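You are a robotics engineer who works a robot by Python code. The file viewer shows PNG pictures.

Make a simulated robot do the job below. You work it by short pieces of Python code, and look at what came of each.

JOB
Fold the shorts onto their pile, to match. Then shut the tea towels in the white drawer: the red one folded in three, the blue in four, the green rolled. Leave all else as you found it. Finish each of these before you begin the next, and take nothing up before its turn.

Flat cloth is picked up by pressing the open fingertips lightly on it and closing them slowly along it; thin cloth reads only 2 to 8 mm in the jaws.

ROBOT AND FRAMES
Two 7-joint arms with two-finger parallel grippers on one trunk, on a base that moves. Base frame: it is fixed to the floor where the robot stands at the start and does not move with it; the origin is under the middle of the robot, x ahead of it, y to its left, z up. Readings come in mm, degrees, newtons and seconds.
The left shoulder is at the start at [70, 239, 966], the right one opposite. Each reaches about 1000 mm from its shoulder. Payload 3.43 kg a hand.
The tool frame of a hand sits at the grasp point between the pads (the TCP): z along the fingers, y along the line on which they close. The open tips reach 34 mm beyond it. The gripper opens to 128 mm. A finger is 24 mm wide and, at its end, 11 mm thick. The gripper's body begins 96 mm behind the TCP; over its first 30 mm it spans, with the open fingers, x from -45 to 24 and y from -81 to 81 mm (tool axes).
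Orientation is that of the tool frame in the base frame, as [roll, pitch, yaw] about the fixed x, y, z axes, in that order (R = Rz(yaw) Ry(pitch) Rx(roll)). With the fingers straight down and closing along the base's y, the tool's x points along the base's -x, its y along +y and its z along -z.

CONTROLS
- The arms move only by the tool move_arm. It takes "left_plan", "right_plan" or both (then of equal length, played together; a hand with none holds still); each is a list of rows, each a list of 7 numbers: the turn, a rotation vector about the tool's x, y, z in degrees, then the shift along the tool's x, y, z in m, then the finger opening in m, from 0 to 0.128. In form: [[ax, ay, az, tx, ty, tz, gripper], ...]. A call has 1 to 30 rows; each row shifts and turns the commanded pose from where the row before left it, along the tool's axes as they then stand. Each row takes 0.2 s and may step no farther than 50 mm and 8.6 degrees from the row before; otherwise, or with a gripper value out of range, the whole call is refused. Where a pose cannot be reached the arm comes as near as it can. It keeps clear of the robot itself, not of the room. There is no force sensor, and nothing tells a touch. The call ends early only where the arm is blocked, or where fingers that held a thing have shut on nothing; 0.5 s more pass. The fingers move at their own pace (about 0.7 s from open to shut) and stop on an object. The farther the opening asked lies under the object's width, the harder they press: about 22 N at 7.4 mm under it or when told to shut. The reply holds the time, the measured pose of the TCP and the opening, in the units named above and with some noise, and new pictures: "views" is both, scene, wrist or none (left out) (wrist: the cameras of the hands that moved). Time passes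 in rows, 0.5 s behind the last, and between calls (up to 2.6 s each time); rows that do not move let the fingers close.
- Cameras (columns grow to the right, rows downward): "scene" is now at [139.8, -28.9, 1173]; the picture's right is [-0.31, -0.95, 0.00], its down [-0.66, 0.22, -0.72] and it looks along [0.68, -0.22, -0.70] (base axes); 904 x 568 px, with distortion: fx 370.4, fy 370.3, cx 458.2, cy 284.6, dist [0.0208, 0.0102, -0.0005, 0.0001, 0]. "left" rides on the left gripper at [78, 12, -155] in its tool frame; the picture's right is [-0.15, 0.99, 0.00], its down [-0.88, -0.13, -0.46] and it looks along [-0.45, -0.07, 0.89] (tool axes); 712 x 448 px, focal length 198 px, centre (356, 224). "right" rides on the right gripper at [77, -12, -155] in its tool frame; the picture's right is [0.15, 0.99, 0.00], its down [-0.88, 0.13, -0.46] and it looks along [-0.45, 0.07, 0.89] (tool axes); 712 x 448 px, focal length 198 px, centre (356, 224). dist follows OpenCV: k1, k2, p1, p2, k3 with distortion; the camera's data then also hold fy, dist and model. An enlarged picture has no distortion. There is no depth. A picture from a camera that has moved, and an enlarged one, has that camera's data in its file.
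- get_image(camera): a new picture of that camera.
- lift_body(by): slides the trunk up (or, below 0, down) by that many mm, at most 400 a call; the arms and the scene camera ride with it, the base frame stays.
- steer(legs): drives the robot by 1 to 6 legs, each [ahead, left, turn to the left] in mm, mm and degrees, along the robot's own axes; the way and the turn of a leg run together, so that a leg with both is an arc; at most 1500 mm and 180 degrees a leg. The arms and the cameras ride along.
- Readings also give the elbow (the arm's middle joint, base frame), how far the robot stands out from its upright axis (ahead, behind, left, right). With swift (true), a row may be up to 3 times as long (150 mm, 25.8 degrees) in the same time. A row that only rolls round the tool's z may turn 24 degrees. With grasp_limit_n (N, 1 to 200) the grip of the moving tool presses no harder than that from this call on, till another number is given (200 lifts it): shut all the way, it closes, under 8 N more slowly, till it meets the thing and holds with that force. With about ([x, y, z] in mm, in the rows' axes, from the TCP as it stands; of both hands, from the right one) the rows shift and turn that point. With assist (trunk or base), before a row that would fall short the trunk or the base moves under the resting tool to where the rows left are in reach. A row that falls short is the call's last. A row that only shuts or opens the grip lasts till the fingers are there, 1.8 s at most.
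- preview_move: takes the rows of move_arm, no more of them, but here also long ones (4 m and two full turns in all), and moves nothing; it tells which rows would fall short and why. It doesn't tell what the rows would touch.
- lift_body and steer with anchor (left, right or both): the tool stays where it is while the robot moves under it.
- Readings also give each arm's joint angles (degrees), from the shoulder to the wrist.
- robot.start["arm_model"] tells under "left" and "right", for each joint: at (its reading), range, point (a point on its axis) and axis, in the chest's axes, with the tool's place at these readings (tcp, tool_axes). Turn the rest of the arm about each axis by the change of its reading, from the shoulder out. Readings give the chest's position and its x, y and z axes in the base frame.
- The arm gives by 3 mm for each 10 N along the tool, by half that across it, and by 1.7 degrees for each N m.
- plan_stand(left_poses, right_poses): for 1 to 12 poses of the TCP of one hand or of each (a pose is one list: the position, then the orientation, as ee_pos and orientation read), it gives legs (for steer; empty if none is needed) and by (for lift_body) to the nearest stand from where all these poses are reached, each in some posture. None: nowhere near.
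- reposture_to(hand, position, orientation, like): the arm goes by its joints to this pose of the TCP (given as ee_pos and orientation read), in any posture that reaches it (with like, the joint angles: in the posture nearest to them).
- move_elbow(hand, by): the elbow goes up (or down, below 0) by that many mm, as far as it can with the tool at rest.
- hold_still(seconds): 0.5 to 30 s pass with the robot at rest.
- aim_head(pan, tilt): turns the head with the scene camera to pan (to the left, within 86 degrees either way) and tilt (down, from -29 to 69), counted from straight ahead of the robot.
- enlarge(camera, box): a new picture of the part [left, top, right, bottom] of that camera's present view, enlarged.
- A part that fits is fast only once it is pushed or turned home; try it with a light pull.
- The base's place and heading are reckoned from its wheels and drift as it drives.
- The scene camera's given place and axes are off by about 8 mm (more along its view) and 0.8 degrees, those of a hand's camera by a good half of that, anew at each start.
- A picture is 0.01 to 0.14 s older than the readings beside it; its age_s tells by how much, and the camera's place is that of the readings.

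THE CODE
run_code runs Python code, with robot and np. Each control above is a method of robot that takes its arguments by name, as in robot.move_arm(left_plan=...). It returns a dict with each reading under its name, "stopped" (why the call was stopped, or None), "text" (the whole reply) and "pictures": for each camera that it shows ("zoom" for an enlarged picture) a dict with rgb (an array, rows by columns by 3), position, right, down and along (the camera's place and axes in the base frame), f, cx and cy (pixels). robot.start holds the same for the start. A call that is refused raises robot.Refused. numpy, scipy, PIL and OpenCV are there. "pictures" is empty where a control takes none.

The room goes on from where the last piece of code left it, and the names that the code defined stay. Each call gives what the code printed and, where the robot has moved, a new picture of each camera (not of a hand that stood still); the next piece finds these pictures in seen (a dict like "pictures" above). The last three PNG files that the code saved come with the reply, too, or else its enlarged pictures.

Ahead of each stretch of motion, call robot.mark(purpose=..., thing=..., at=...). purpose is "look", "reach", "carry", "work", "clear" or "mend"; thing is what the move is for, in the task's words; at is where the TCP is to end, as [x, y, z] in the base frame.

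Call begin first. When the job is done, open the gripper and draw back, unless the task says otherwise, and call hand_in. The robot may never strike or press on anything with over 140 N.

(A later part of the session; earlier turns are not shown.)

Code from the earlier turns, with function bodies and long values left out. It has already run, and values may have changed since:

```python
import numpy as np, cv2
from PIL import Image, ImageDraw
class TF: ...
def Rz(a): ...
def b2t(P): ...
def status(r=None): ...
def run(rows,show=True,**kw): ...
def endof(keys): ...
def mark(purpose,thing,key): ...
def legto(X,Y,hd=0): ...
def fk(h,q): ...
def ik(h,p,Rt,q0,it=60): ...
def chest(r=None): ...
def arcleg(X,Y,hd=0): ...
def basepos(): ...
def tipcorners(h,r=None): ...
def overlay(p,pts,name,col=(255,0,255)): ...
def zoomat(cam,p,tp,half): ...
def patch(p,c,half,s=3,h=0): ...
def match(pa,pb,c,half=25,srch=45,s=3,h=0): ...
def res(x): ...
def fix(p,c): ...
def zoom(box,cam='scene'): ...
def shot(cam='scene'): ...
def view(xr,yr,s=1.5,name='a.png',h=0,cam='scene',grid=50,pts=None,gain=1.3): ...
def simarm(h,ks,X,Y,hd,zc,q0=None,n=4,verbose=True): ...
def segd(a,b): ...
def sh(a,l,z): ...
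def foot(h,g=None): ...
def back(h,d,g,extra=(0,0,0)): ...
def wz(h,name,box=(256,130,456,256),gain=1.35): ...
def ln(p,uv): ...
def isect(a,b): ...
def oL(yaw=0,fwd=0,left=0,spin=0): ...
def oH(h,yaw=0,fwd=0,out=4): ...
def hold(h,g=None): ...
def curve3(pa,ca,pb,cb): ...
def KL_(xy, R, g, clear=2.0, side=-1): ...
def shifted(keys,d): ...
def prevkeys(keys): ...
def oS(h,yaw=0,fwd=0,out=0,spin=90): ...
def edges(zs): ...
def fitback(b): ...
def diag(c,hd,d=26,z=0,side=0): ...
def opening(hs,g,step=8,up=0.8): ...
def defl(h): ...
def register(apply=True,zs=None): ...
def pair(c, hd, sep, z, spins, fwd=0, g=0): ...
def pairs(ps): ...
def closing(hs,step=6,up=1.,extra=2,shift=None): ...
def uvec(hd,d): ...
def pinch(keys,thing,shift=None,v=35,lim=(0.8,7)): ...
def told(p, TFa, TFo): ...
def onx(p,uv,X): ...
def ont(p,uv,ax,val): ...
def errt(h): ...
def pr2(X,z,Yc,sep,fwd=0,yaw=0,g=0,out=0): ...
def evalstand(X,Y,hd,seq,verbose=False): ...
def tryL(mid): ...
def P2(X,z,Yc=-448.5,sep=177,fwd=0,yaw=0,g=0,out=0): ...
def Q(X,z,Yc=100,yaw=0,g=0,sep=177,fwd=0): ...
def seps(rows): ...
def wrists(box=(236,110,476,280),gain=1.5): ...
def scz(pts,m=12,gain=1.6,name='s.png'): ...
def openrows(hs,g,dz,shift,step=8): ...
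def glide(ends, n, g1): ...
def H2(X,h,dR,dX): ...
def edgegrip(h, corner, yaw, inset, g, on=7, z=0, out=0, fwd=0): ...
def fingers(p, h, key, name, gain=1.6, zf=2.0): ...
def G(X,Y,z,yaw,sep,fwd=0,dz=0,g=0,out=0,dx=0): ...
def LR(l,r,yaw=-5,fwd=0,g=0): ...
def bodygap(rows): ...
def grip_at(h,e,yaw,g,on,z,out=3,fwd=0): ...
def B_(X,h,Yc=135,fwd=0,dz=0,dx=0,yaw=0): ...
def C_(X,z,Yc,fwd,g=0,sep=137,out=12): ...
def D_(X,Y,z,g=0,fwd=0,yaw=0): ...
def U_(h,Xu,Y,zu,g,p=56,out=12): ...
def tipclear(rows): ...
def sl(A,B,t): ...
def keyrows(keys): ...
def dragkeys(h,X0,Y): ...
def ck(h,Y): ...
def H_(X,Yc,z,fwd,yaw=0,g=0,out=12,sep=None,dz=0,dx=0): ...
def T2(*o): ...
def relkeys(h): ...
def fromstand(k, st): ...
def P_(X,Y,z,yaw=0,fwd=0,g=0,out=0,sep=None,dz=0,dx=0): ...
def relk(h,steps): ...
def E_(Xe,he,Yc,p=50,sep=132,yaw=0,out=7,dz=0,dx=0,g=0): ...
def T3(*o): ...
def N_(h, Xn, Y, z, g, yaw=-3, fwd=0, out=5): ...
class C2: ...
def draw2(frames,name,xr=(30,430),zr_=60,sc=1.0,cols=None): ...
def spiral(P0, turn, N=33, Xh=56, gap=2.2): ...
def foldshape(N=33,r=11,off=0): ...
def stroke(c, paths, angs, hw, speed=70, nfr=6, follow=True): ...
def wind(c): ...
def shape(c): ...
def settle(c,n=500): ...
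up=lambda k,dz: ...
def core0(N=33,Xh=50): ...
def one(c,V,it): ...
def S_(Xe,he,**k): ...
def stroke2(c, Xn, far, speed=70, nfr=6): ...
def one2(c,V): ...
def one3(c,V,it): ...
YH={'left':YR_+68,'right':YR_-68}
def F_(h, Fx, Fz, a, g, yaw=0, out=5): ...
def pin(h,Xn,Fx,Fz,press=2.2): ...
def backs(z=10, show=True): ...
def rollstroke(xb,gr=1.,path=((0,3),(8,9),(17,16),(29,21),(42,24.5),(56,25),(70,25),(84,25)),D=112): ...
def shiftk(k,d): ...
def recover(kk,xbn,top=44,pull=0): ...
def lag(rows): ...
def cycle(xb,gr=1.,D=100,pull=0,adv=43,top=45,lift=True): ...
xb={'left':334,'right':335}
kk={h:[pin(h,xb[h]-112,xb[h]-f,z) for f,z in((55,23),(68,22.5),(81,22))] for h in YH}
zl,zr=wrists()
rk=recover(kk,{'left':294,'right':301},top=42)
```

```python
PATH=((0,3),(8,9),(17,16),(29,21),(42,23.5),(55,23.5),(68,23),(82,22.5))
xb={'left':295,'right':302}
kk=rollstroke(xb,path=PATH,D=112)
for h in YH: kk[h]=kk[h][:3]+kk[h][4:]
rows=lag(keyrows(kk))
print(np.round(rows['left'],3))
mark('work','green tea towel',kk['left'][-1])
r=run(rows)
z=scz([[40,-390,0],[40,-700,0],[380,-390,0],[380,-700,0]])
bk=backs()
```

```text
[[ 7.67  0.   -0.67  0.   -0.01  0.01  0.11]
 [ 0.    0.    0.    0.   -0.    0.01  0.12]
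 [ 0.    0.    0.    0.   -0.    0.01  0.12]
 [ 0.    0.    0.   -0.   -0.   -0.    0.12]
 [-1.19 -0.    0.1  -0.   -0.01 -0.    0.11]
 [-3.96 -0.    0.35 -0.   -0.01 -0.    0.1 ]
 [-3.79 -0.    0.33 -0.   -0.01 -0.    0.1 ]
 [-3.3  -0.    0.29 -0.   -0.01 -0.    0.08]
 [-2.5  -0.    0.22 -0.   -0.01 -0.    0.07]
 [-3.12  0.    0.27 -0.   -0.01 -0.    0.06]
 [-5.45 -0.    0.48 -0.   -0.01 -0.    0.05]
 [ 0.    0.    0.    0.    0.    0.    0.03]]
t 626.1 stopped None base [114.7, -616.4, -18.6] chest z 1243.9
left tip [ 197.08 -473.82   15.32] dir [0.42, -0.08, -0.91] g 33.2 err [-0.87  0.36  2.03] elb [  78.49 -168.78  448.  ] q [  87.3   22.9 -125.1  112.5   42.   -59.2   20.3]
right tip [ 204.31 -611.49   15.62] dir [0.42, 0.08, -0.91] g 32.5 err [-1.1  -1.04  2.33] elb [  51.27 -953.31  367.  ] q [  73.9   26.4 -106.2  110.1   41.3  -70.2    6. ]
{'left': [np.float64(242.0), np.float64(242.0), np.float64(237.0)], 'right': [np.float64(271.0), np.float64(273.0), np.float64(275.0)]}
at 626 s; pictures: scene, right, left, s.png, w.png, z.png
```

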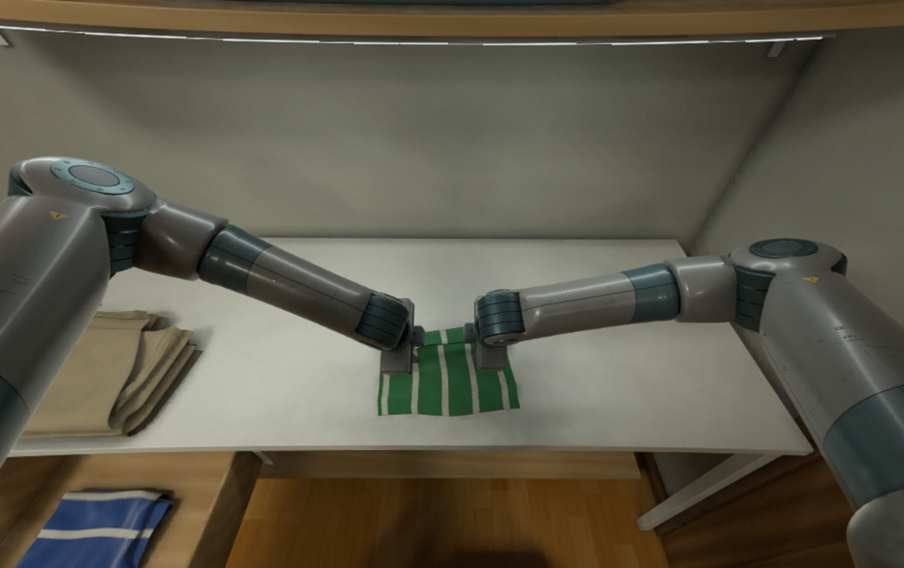

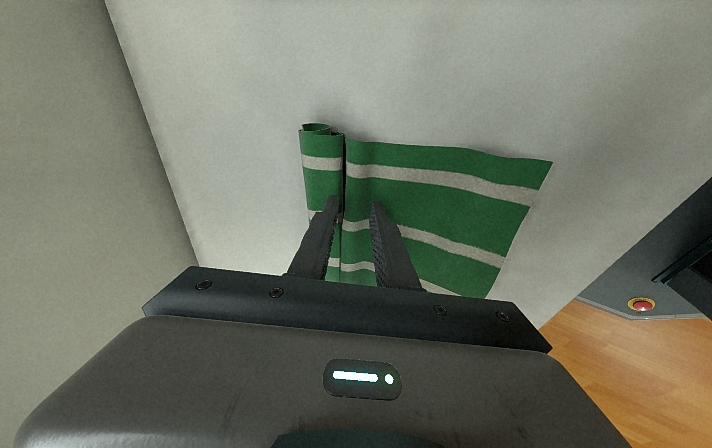

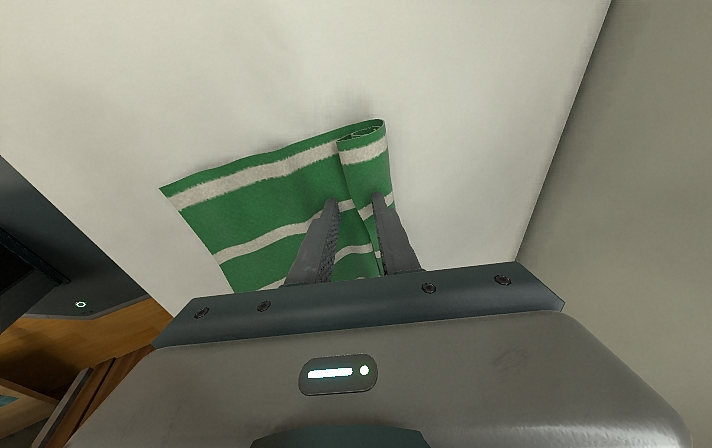

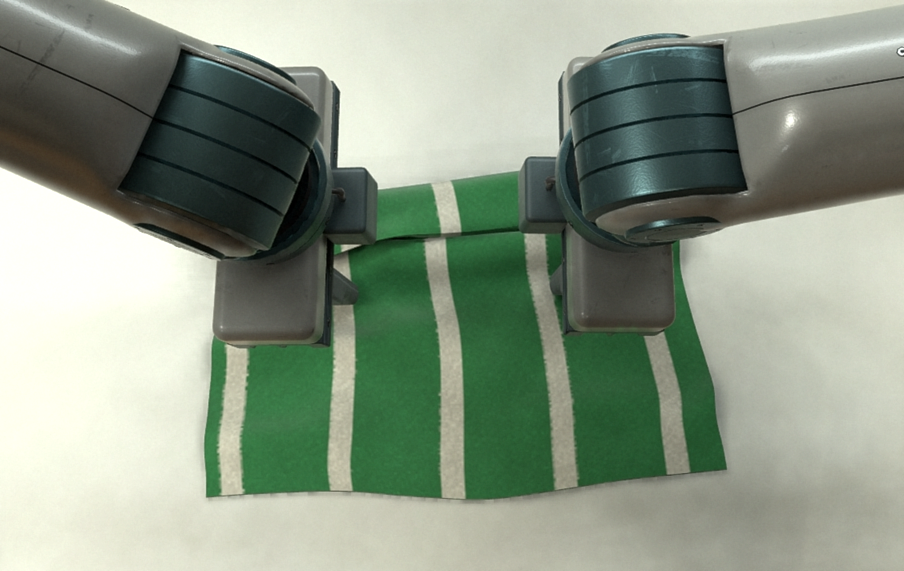

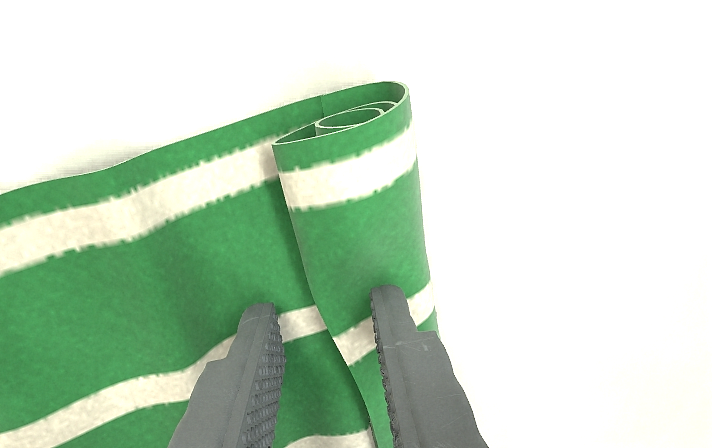

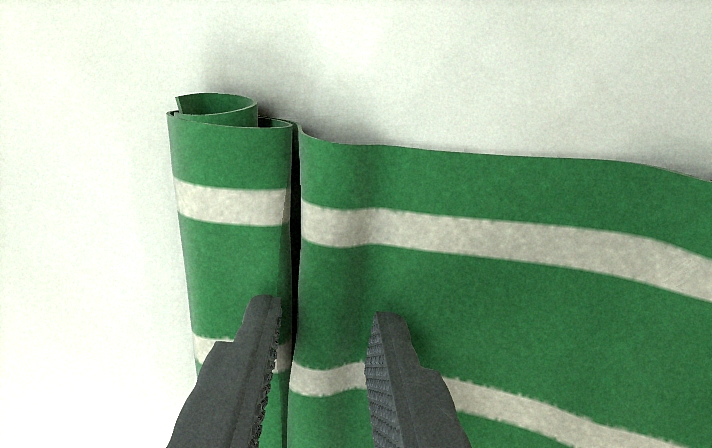

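```python
a=zoom((290,110,370,165),'right'); Image.fromarray(np.clip(a['rgb']*2.0,0,255).astype(np.uint8)).save('z.png')
b=zoom((320,105,400,160),'left'); Image.fromarray(np.clip(b['rgb']*1.4,0,255).astype(np.uint8)).save('w.png')
c=scz([[150,-500,0],[150,-590,0],[300,-500,0],[300,-590,0]],m=8)
print(b2t(a['position']),b2t(b['position']))
```

```text
[ 135.32 -703.67  184.91] [ 133.56 -383.16  186.54]
at 626 s; pictures: z.png, w.png, s.png
```

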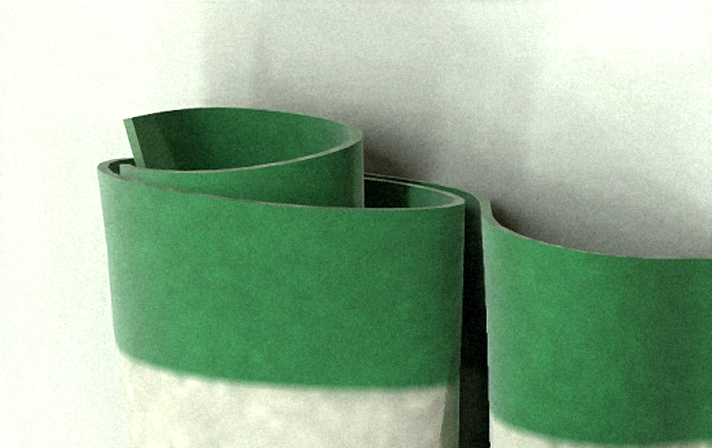

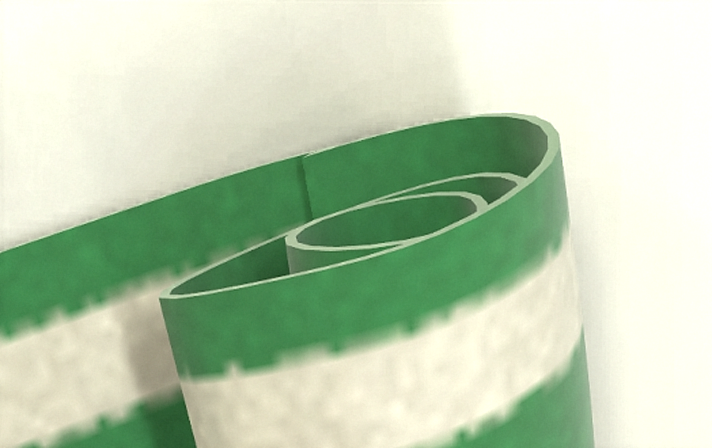

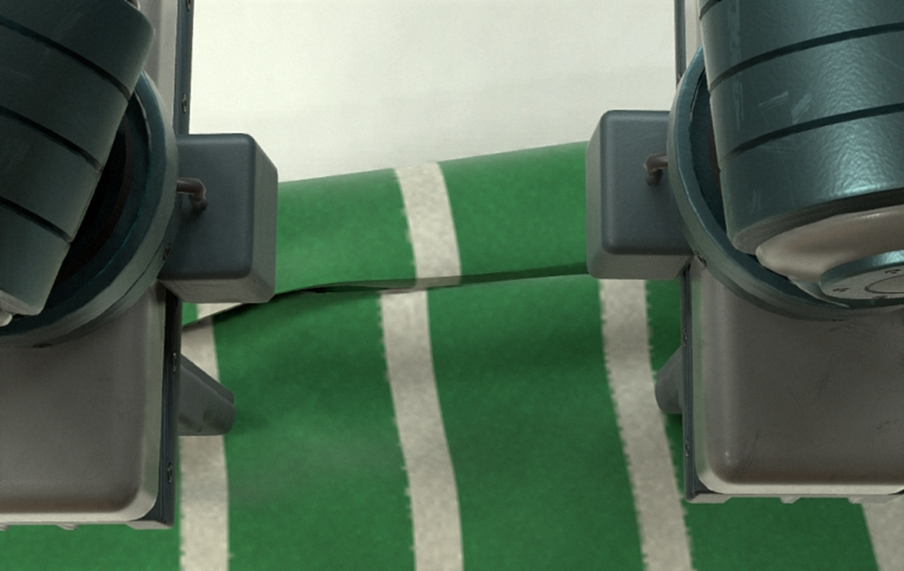

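```python
YH_all=dict(YH)
rk=recover(kk,{'left':242,'right':268},top=42,pull=-9)
rk={'right':rk['right']}
print([(b2t(k[0]+34*k[1][:,2]).round(1),round(k[2],1),round(np.degrees(np.arcsin((Rz(-TF.ang)@k[1])[0,2])),1)) for k in rk['right']])
mark('work','green tea towel',rk['right'][-1])
r=run(lag(keyrows(rk)))
c=scz([[40,-390,0],[40,-700,0],[380,-390,0],[380,-700,0]])
bk=backs()
```

```text
[(array([ 200.5, -610. ,   13.3]), np.float64(33.0), np.float64(24.6)), (array([ 196. , -610. ,   13.3]), np.float64(33.0), np.float64(24.6)), (array([ 196. , -610. ,   22.3]), np.float64(33.0), np.float64(24.6)), (array([ 202.5, -610. ,   33.2]), np.float64(53.0), np.float64(19.3)), (array([ 215.3, -610. ,   33.8]), np.float64(83.0), np.float64(14.1)), (array([ 224.7, -610. ,   33.2]), 112, np.float64(9.0))]
t 628.0 stopped None base [114.7, -616.4, -18.6] chest z 1244.4
left tip [ 197.08 -473.82   15.32] dir [0.42, -0.08, -0.91] g 33.6 err [-0.87  0.36  2.03] elb [  78.81 -169.73  449.  ] q [  87.2   22.9 -125.1  112.5   41.9  -59.3   20.4]
right tip [ 224.16 -610.92   33.95] dir [0.16, 0.09, -0.98] g 112.0 err [-0.79 -0.75  0.71] elb [  66.15 -937.83  401.  ] q [  78.8   24.3 -102.9   97.1   69.   -67.1  -12.2]
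{'left': [np.float64(243.0), np.float64(242.0), np.float64(237.0)], 'right': [np.float64(266.0), np.float64(163.0), np.float64(270.0)]}
at 628 s; pictures: scene, right, s.png, w.png, z.png
```

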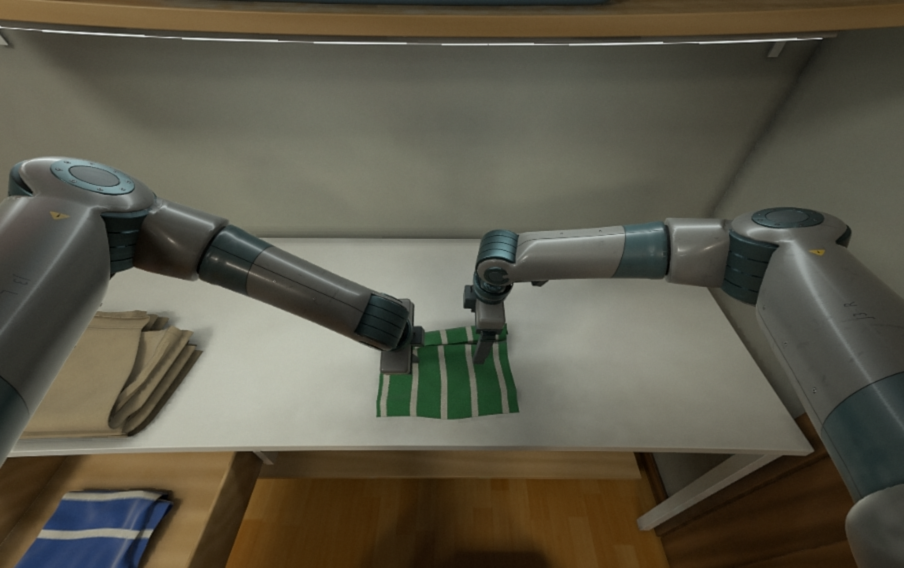

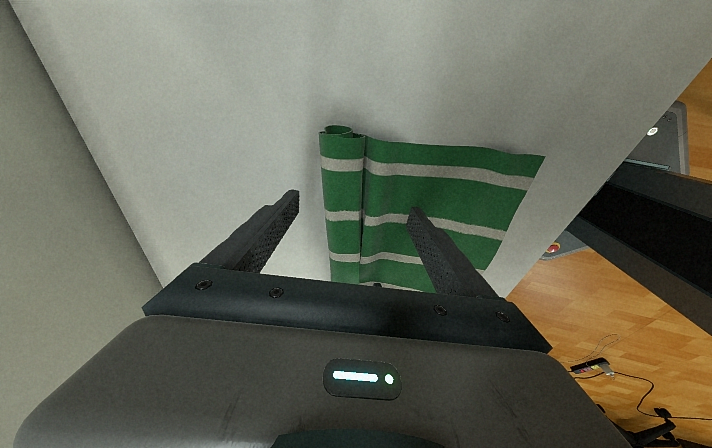

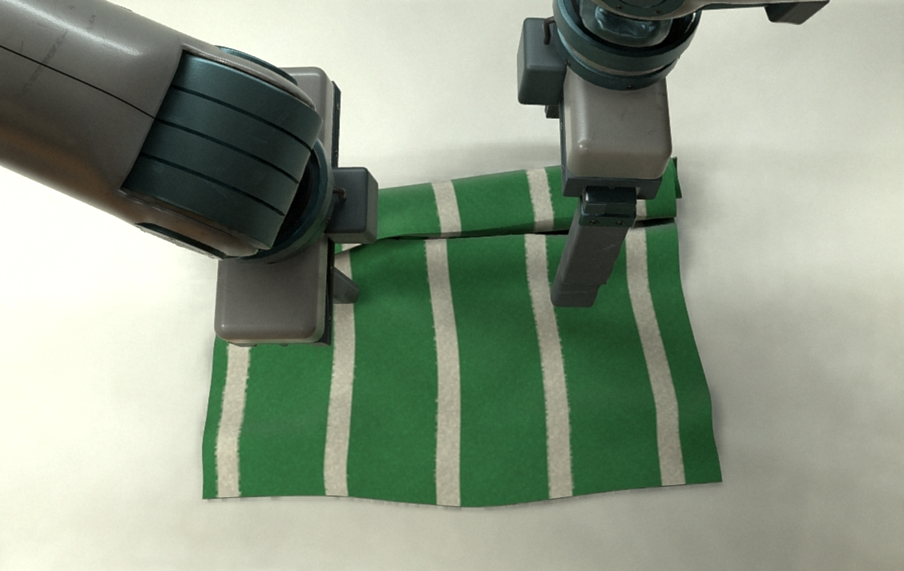

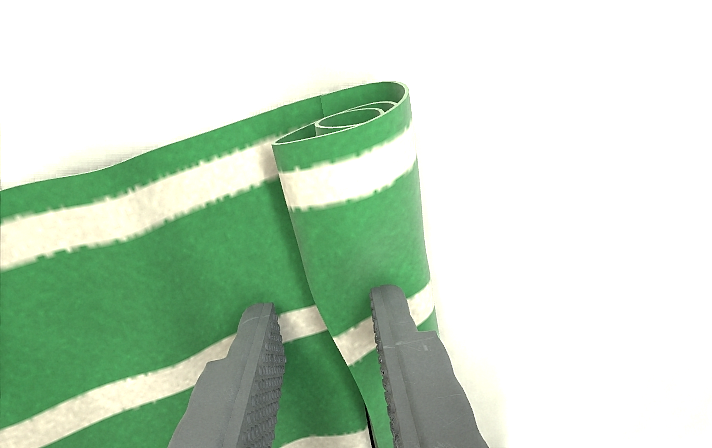

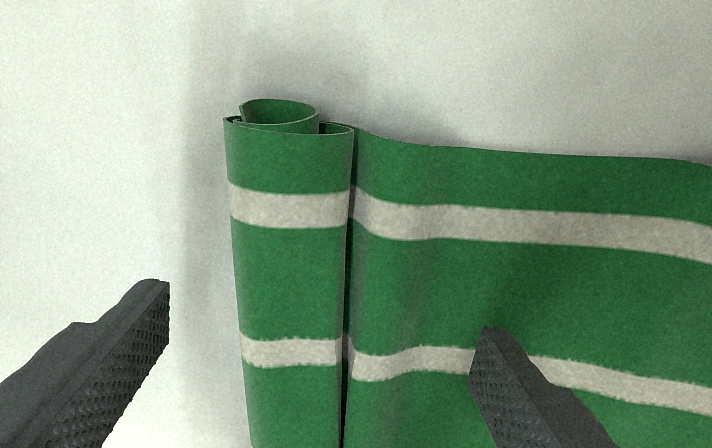

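```python
c=scz([[190,-560,0],[190,-700,0],[290,-560,0],[290,-700,0]],m=6,gain=1.9)
a=zoom((300,115,400,240),'right'); Image.fromarray(np.clip(a['rgb']*2.0,0,255).astype(np.uint8)).save('z.png')
print(a['rgb'].shape,c['rgb'].shape,b2t(a['position']),b2t(c['position']))
```

```text
(448, 712, 3) (571, 904, 3) [ 203.63 -704.1   214.82] [-254.48 -562.18  694.94]
at 628 s; pictures: s.png, z.png
```

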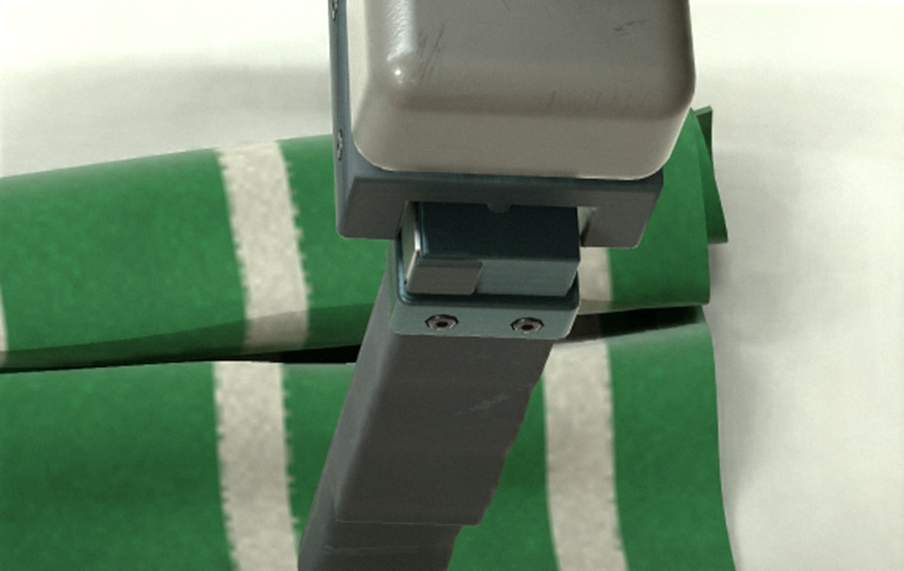

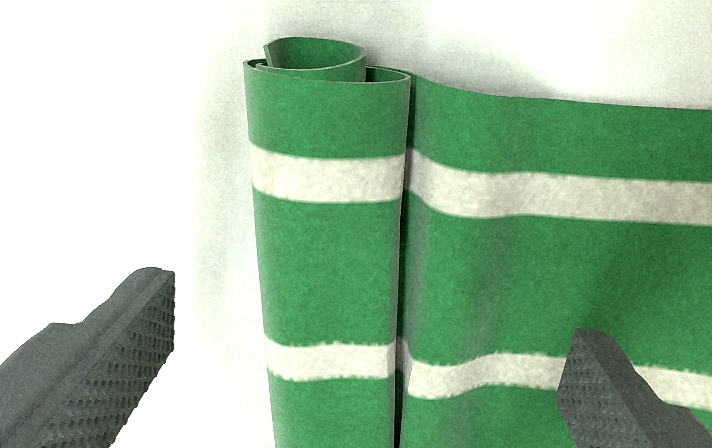

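```python
for nm,u,v in (('front of roll at end',(708,304),(410,75)),('hem tip',(711,107),(265,45)),('ridge end',(705,315),(413,74)),('stripe2 front R edge',(308,338),(396,343)),('stripe2 ridge',(286,363),(405,340)),('stripe2 back',(278,141),(264,340)),('stripe1 ridge R edge',(606,342),(412,150)),('stripe1 front',(609,308),(405,152))):
    print(nm,T3((c,u),(a,v)))
```

```text
front of roll at end [ 226. -677.   13.]
hem tip [ 261. -680.   28.]
ridge end [ 225. -677.   10.]
stripe2 front R edge [ 216. -602.   17.]
stripe2 ridge [ 215. -599.   10.]
stripe2 back [ 256. -597.   24.]
stripe1 ridge R edge [ 222. -658.    7.]
stripe1 front [ 224. -658.   15.]
at 628 s; pictures: none, as the robot has not moved
```

```python
kkL=kk['left']
PATH=((0,4),(7,10),(16,16),(28,20),(41,21.5),(54,21.5),(67,21),(81,20.5))
k2=rollstroke({'left':242,'right':264},path=PATH,D=112)
kr={'right':k2['right'][:3]+k2['right'][4:]}
mark('work','green tea towel',kr['right'][-1])
r=run(lag(keyrows(kr)))
c=scz([[40,-390,0],[40,-700,0],[380,-390,0],[380,-700,0]])
bk=backs()
```

```text
t 630.9 stopped None base [114.7, -616.4, -18.6] chest z 1244.4
left tip [ 197.08 -473.82   15.32] dir [0.42, -0.08, -0.91] g 33.2 err [-0.87  0.36  2.03] elb [  78.81 -169.73  448.  ] q [  87.2   22.9 -125.1  112.4   42.   -59.2   20.3]
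right tip [ 167.08 -611.31   14.35] dir [0.37, 0.09, -0.92] g 32.5 err [-0.86 -1.04  2.3 ] elb [  50.95 -955.52  370.  ] q [  74.3   26.8 -107.7  114.5   42.7  -71.7    8.9]
{'left': [np.float64(247.0), np.float64(198.0), np.float64(245.0)], 'right': [np.float64(212.0), np.float64(204.0), np.float64(209.0)]}
at 631 s; pictures: scene, right, s.png, w.png, z.png
```

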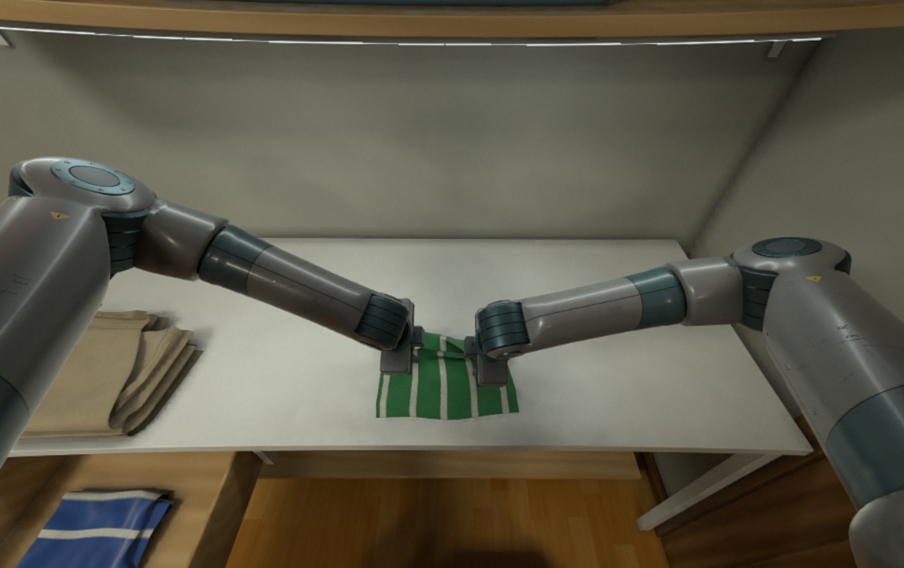

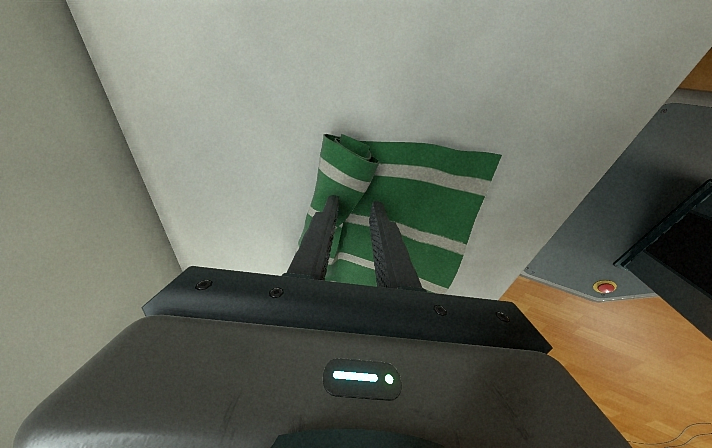

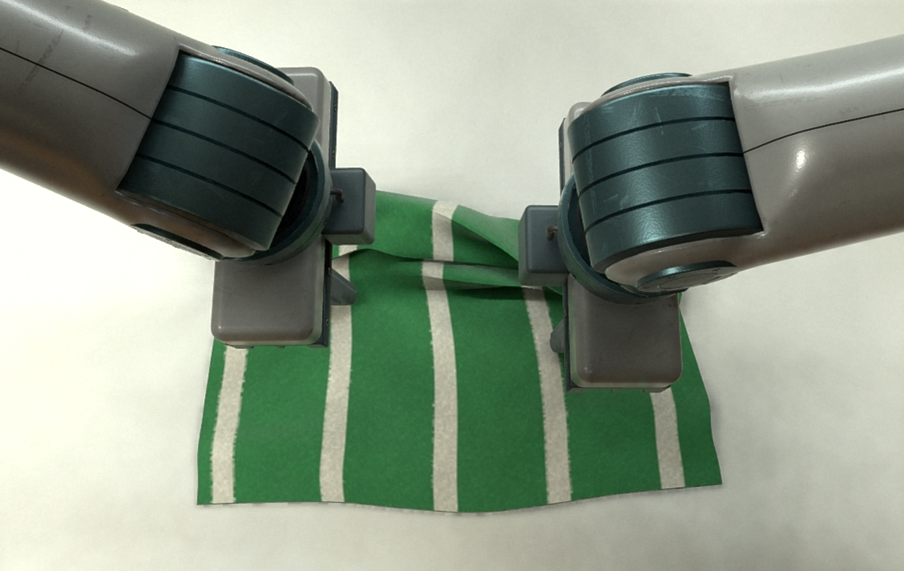

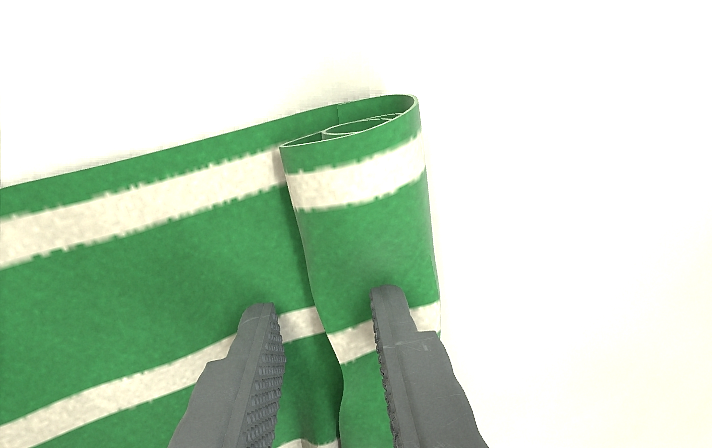

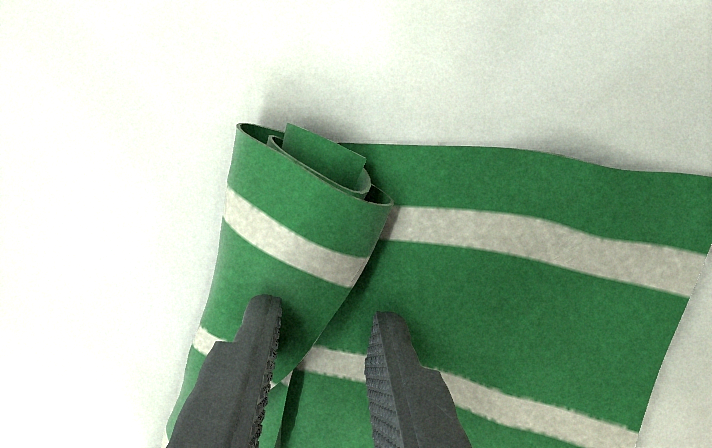

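```python
rk=recover({'left':kkL,'right':kr['right']},{'left':247,'right':212},top=42)
rk={'left':rk['left']}
mark('reach','green tea towel',rk['left'][-1])
r=run(lag(keyrows(rk)))
c=scz([[40,-390,0],[40,-700,0],[330,-390,0],[330,-700,0]])
bk=backs()
```

```text
t 632.4 stopped None base [114.8, -616.4, -18.6] chest z 1244.5
left tip [ 202.57 -473.66   33.66] dir [0.16, -0.09, -0.98] g 112.0 err [-0.97  0.74  0.41] elb [  82.91 -178.91  491.  ] q [  93.2   21.6 -125.1  102.5   74.3  -50.4   -2.5]
right tip [ 167.18 -611.28   14.35] dir [0.37, 0.09, -0.92] g 32.5 err [-0.76 -1.04  2.3 ] elb [  50.95 -955.52  370.  ] q [  74.4   26.8 -107.7  114.6   42.8  -71.8    9. ]
{'left': [np.float64(238.0), np.float64(238.0), np.float64(224.0)], 'right': [np.float64(211.0), np.float64(203.0), np.float64(208.0)]}
at 632 s; pictures: scene, left, s.png, w.png, z.png
```

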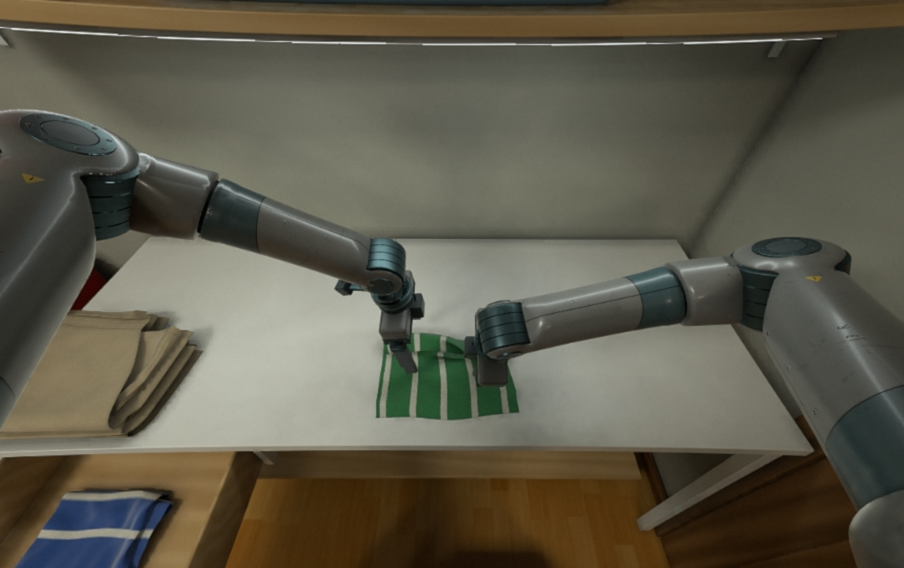

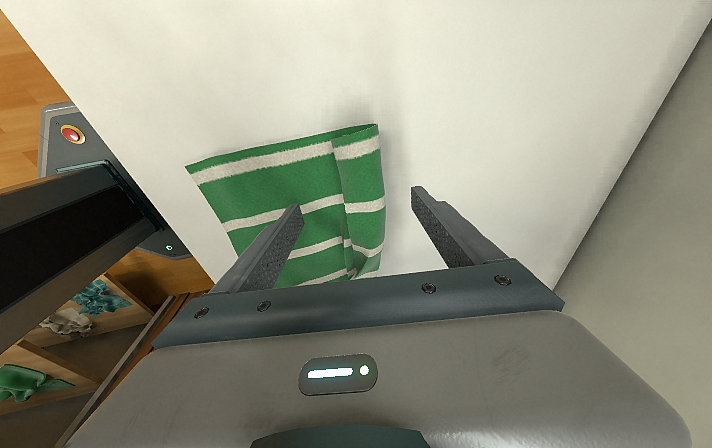

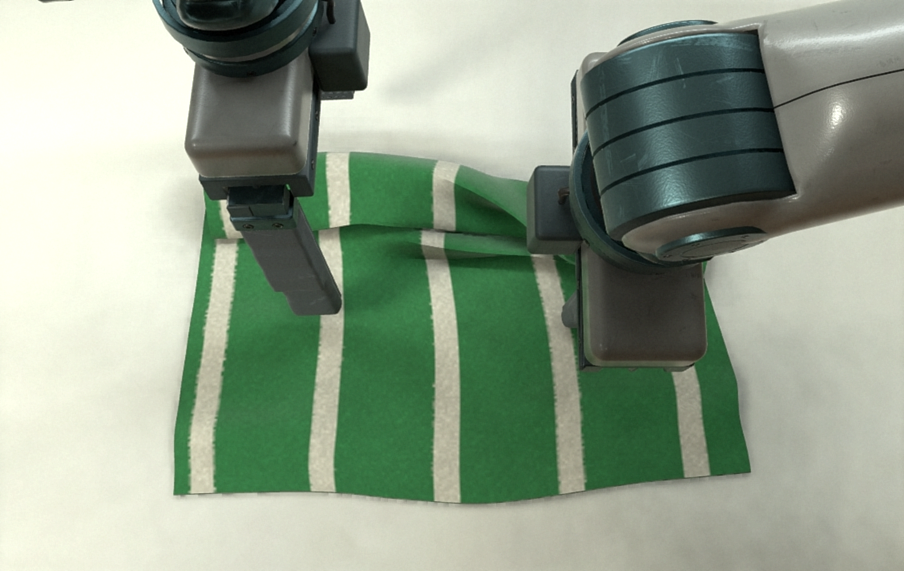

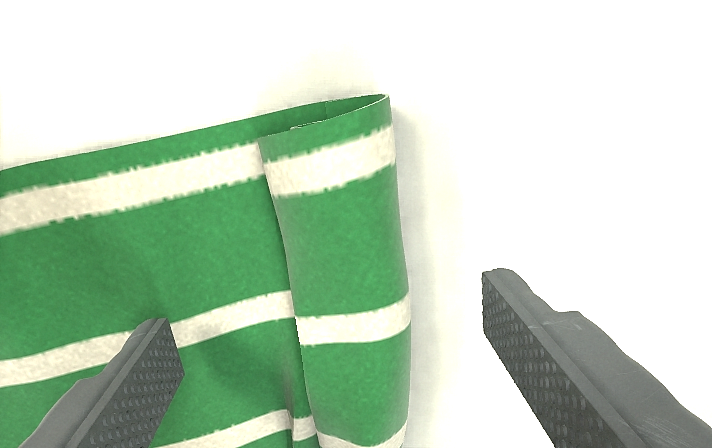

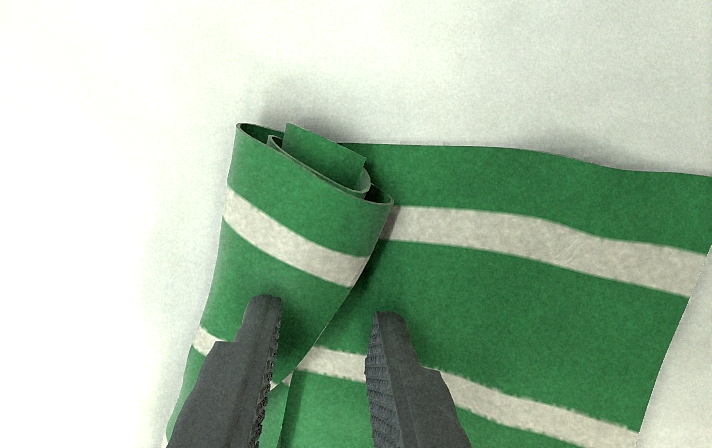

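```python
YH['left']=-486
PATH=((0,4),(7,10),(16,16),(28,20),(41,22),(53,22),(64,21.5),(74,21))
k2=rollstroke({'left':241,'right':211},path=PATH,D=108)
kl={'left':k2['left'][:3]+k2['left'][4:]}
print(np.round(lag(keyrows(kl))['left'],3))
```

```text
[[ 7.67  0.   -0.67 -0.01 -0.01  0.01  0.11]
 [ 0.    0.    0.    0.   -0.    0.01  0.12]
 [ 0.    0.    0.    0.   -0.    0.01  0.12]
 [ 0.    0.    0.   -0.   -0.   -0.    0.12]
 [-1.76 -0.    0.15 -0.   -0.01 -0.    0.11]
 [-3.57 -0.    0.31 -0.   -0.01 -0.    0.1 ]
 [-3.33 -0.    0.29 -0.   -0.01 -0.    0.09]
 [-3.04 -0.    0.27 -0.   -0.01 -0.    0.08]
 [-2.28 -0.    0.2  -0.   -0.01 -0.    0.07]
 [-2.44 -0.    0.21 -0.   -0.01 -0.    0.06]
 [-3.12 -0.    0.27 -0.   -0.01 -0.    0.05]
 [ 0.    0.    0.    0.    0.    0.    0.04]]
at 632 s; pictures: none, as the robot has not moved
```

```python
rows=lag(keyrows(kl))
gp=bodygap({'left':rows['left'],'right':[[0.]*6+[0.033]]*len(rows['left'])}); print(gp)
assert gp>12
mark('work','green tea towel',kl['left'][-1])
r=run(rows)
c=scz([[40,-390,0],[40,-700,0],[330,-390,0],[330,-700,0]])
bk=backs()
```

```text
23.0
t 635.5 stopped None base [114.7, -616.4, -18.6] chest z 1244.1
left tip [ 149.52 -486.34   14.06] dir [0.36, -0.09, -0.93] g 35.7 err [-0.59 -0.23  1.84] elb [  82.9  -182.07  452.  ] q [  87.8   21.2 -126.2  117.2   44.   -61.1   24.4]
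right tip [ 167.08 -611.31   14.35] dir [0.37, 0.09, -0.92] g 32.5 err [-0.86 -1.04  2.3 ] elb [  50.95 -955.52  370.  ] q [  74.4   26.8 -107.7  114.5   42.8  -71.7    8.9]
{'left': [np.float64(213.0), np.float64(215.0), np.float64(212.0)], 'right': [np.float64(211.0), np.float64(211.0), np.float64(211.0)]}
at 636 s; pictures: scene, left, s.png, w.png, z.png
```

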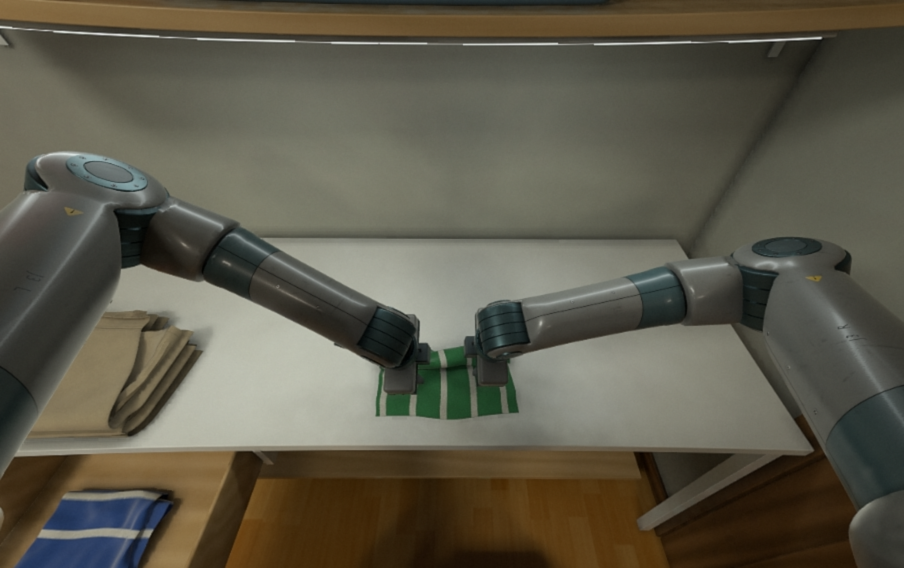

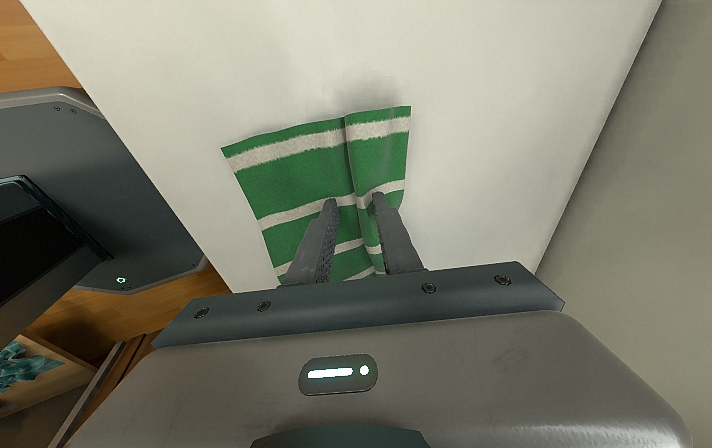

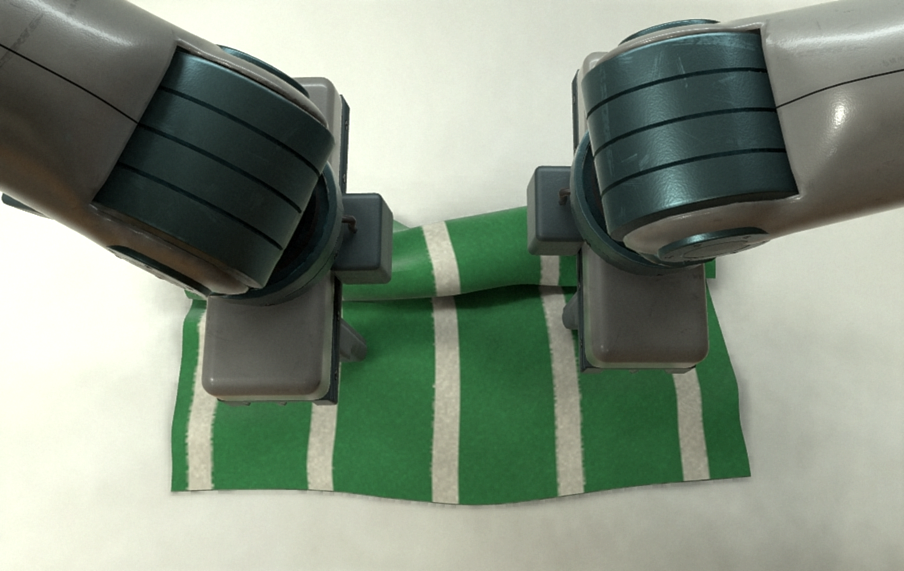

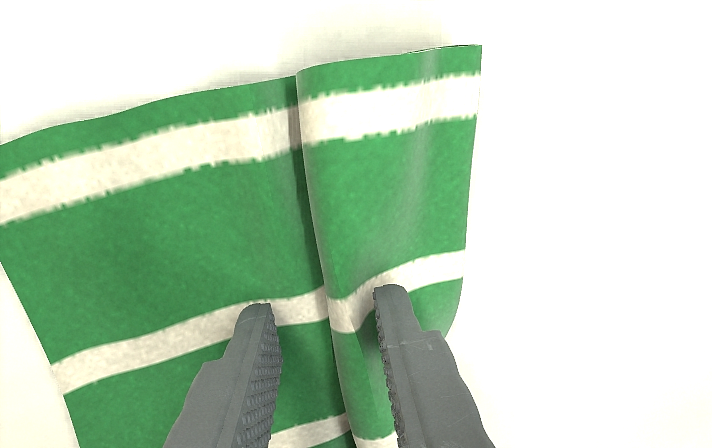

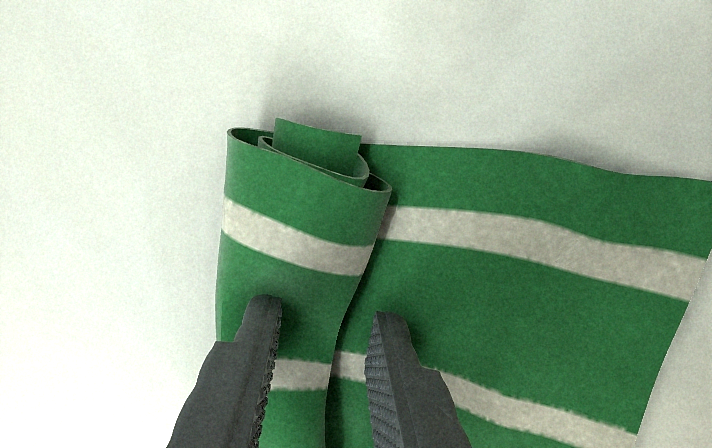

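```python
b=zoom((330,90,430,220),'left'); Image.fromarray(np.clip(b['rgb']*1.15,0,255).astype(np.uint8)).save('w.png')
c=scz([[130,-380,0],[130,-600,0],[240,-380,0],[240,-600,0]],m=4,gain=1.7)
a=zoom((300,115,400,240),'right'); Image.fromarray(np.clip(a['rgb']*2.0,0,255).astype(np.uint8)).save('z.png')
```

```text
at 636 s; pictures: w.png, s.png, z.png
```

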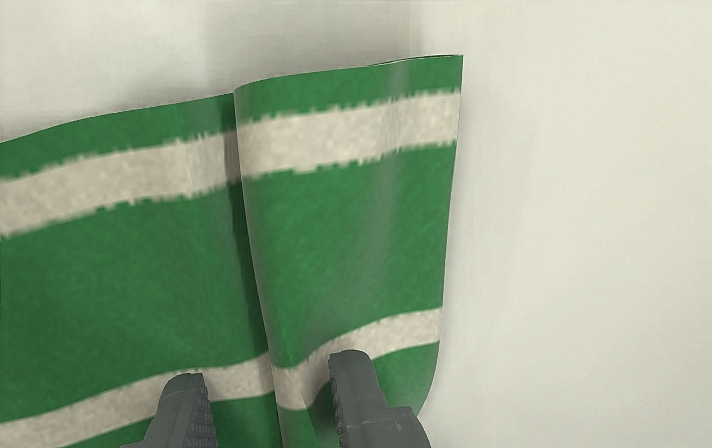

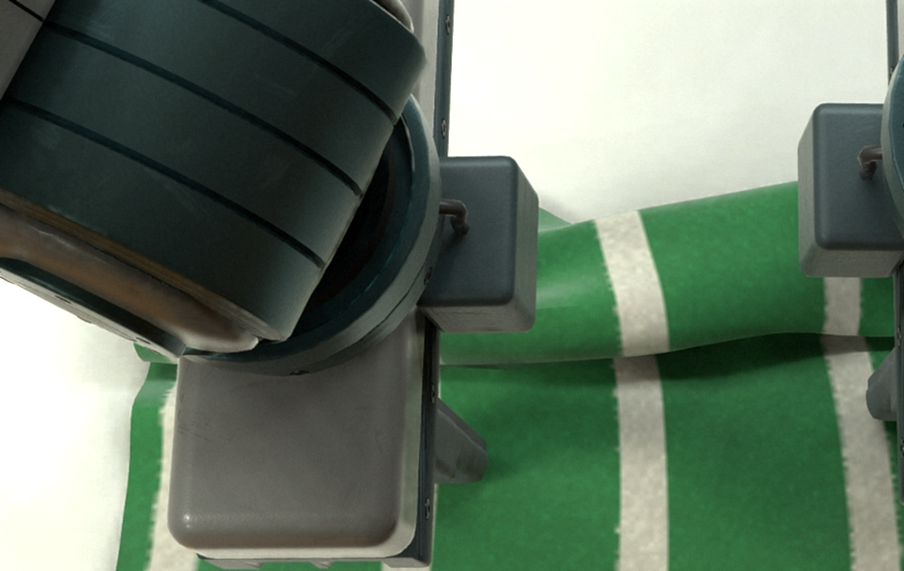

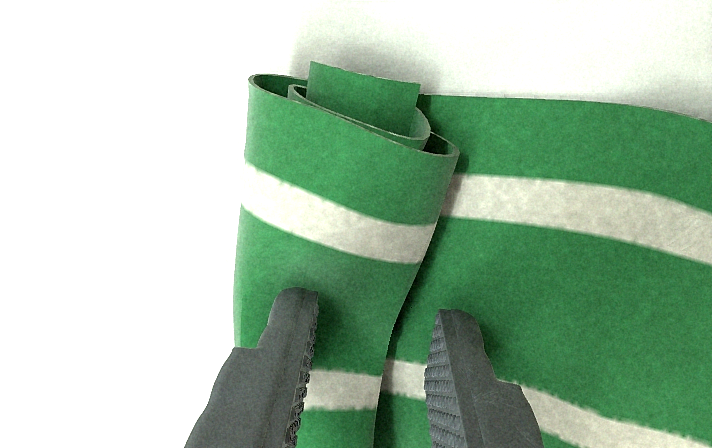

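```python
YH['left']=-474
rk=recover({'left':kl['left'],'right':kr['right']},{'left':213,'right':213},top=44)
mark('reach','green tea towel',rk['left'][-1])
r=run(lag(keyrows(rk)))
c=scz([[40,-390,0],[40,-700,0],[300,-390,0],[300,-700,0]])
bk=backs()
```

```text
t 637.2 stopped None base [114.7, -616.4, -18.6] chest z 1246.7
left tip [ 169.72 -473.76   34.86] dir [0.16, -0.09, -0.98] g 111.6 err [-0.    0.23 -0.39] elb [  80.39 -171.31  490.  ] q [  92.8   22.7 -124.9  108.7   69.1  -52.4    4.5]
right tip [ 169.54 -611.01   36.26] dir [0.16, 0.09, -0.98] g 112.0 err [-0.49 -1.07  1.01] elb [  58.85 -953.95  400.  ] q [  78.2   26.6 -104.2  107.5   64.4  -69.1   -3.4]
{'left': [np.float64(219.0), np.float64(221.0), nan], 'right': [np.float64(209.0), np.float64(196.0), np.float64(207.0)]}
at 637 s; pictures: scene, right, left, s.png, w.png, z.png
```

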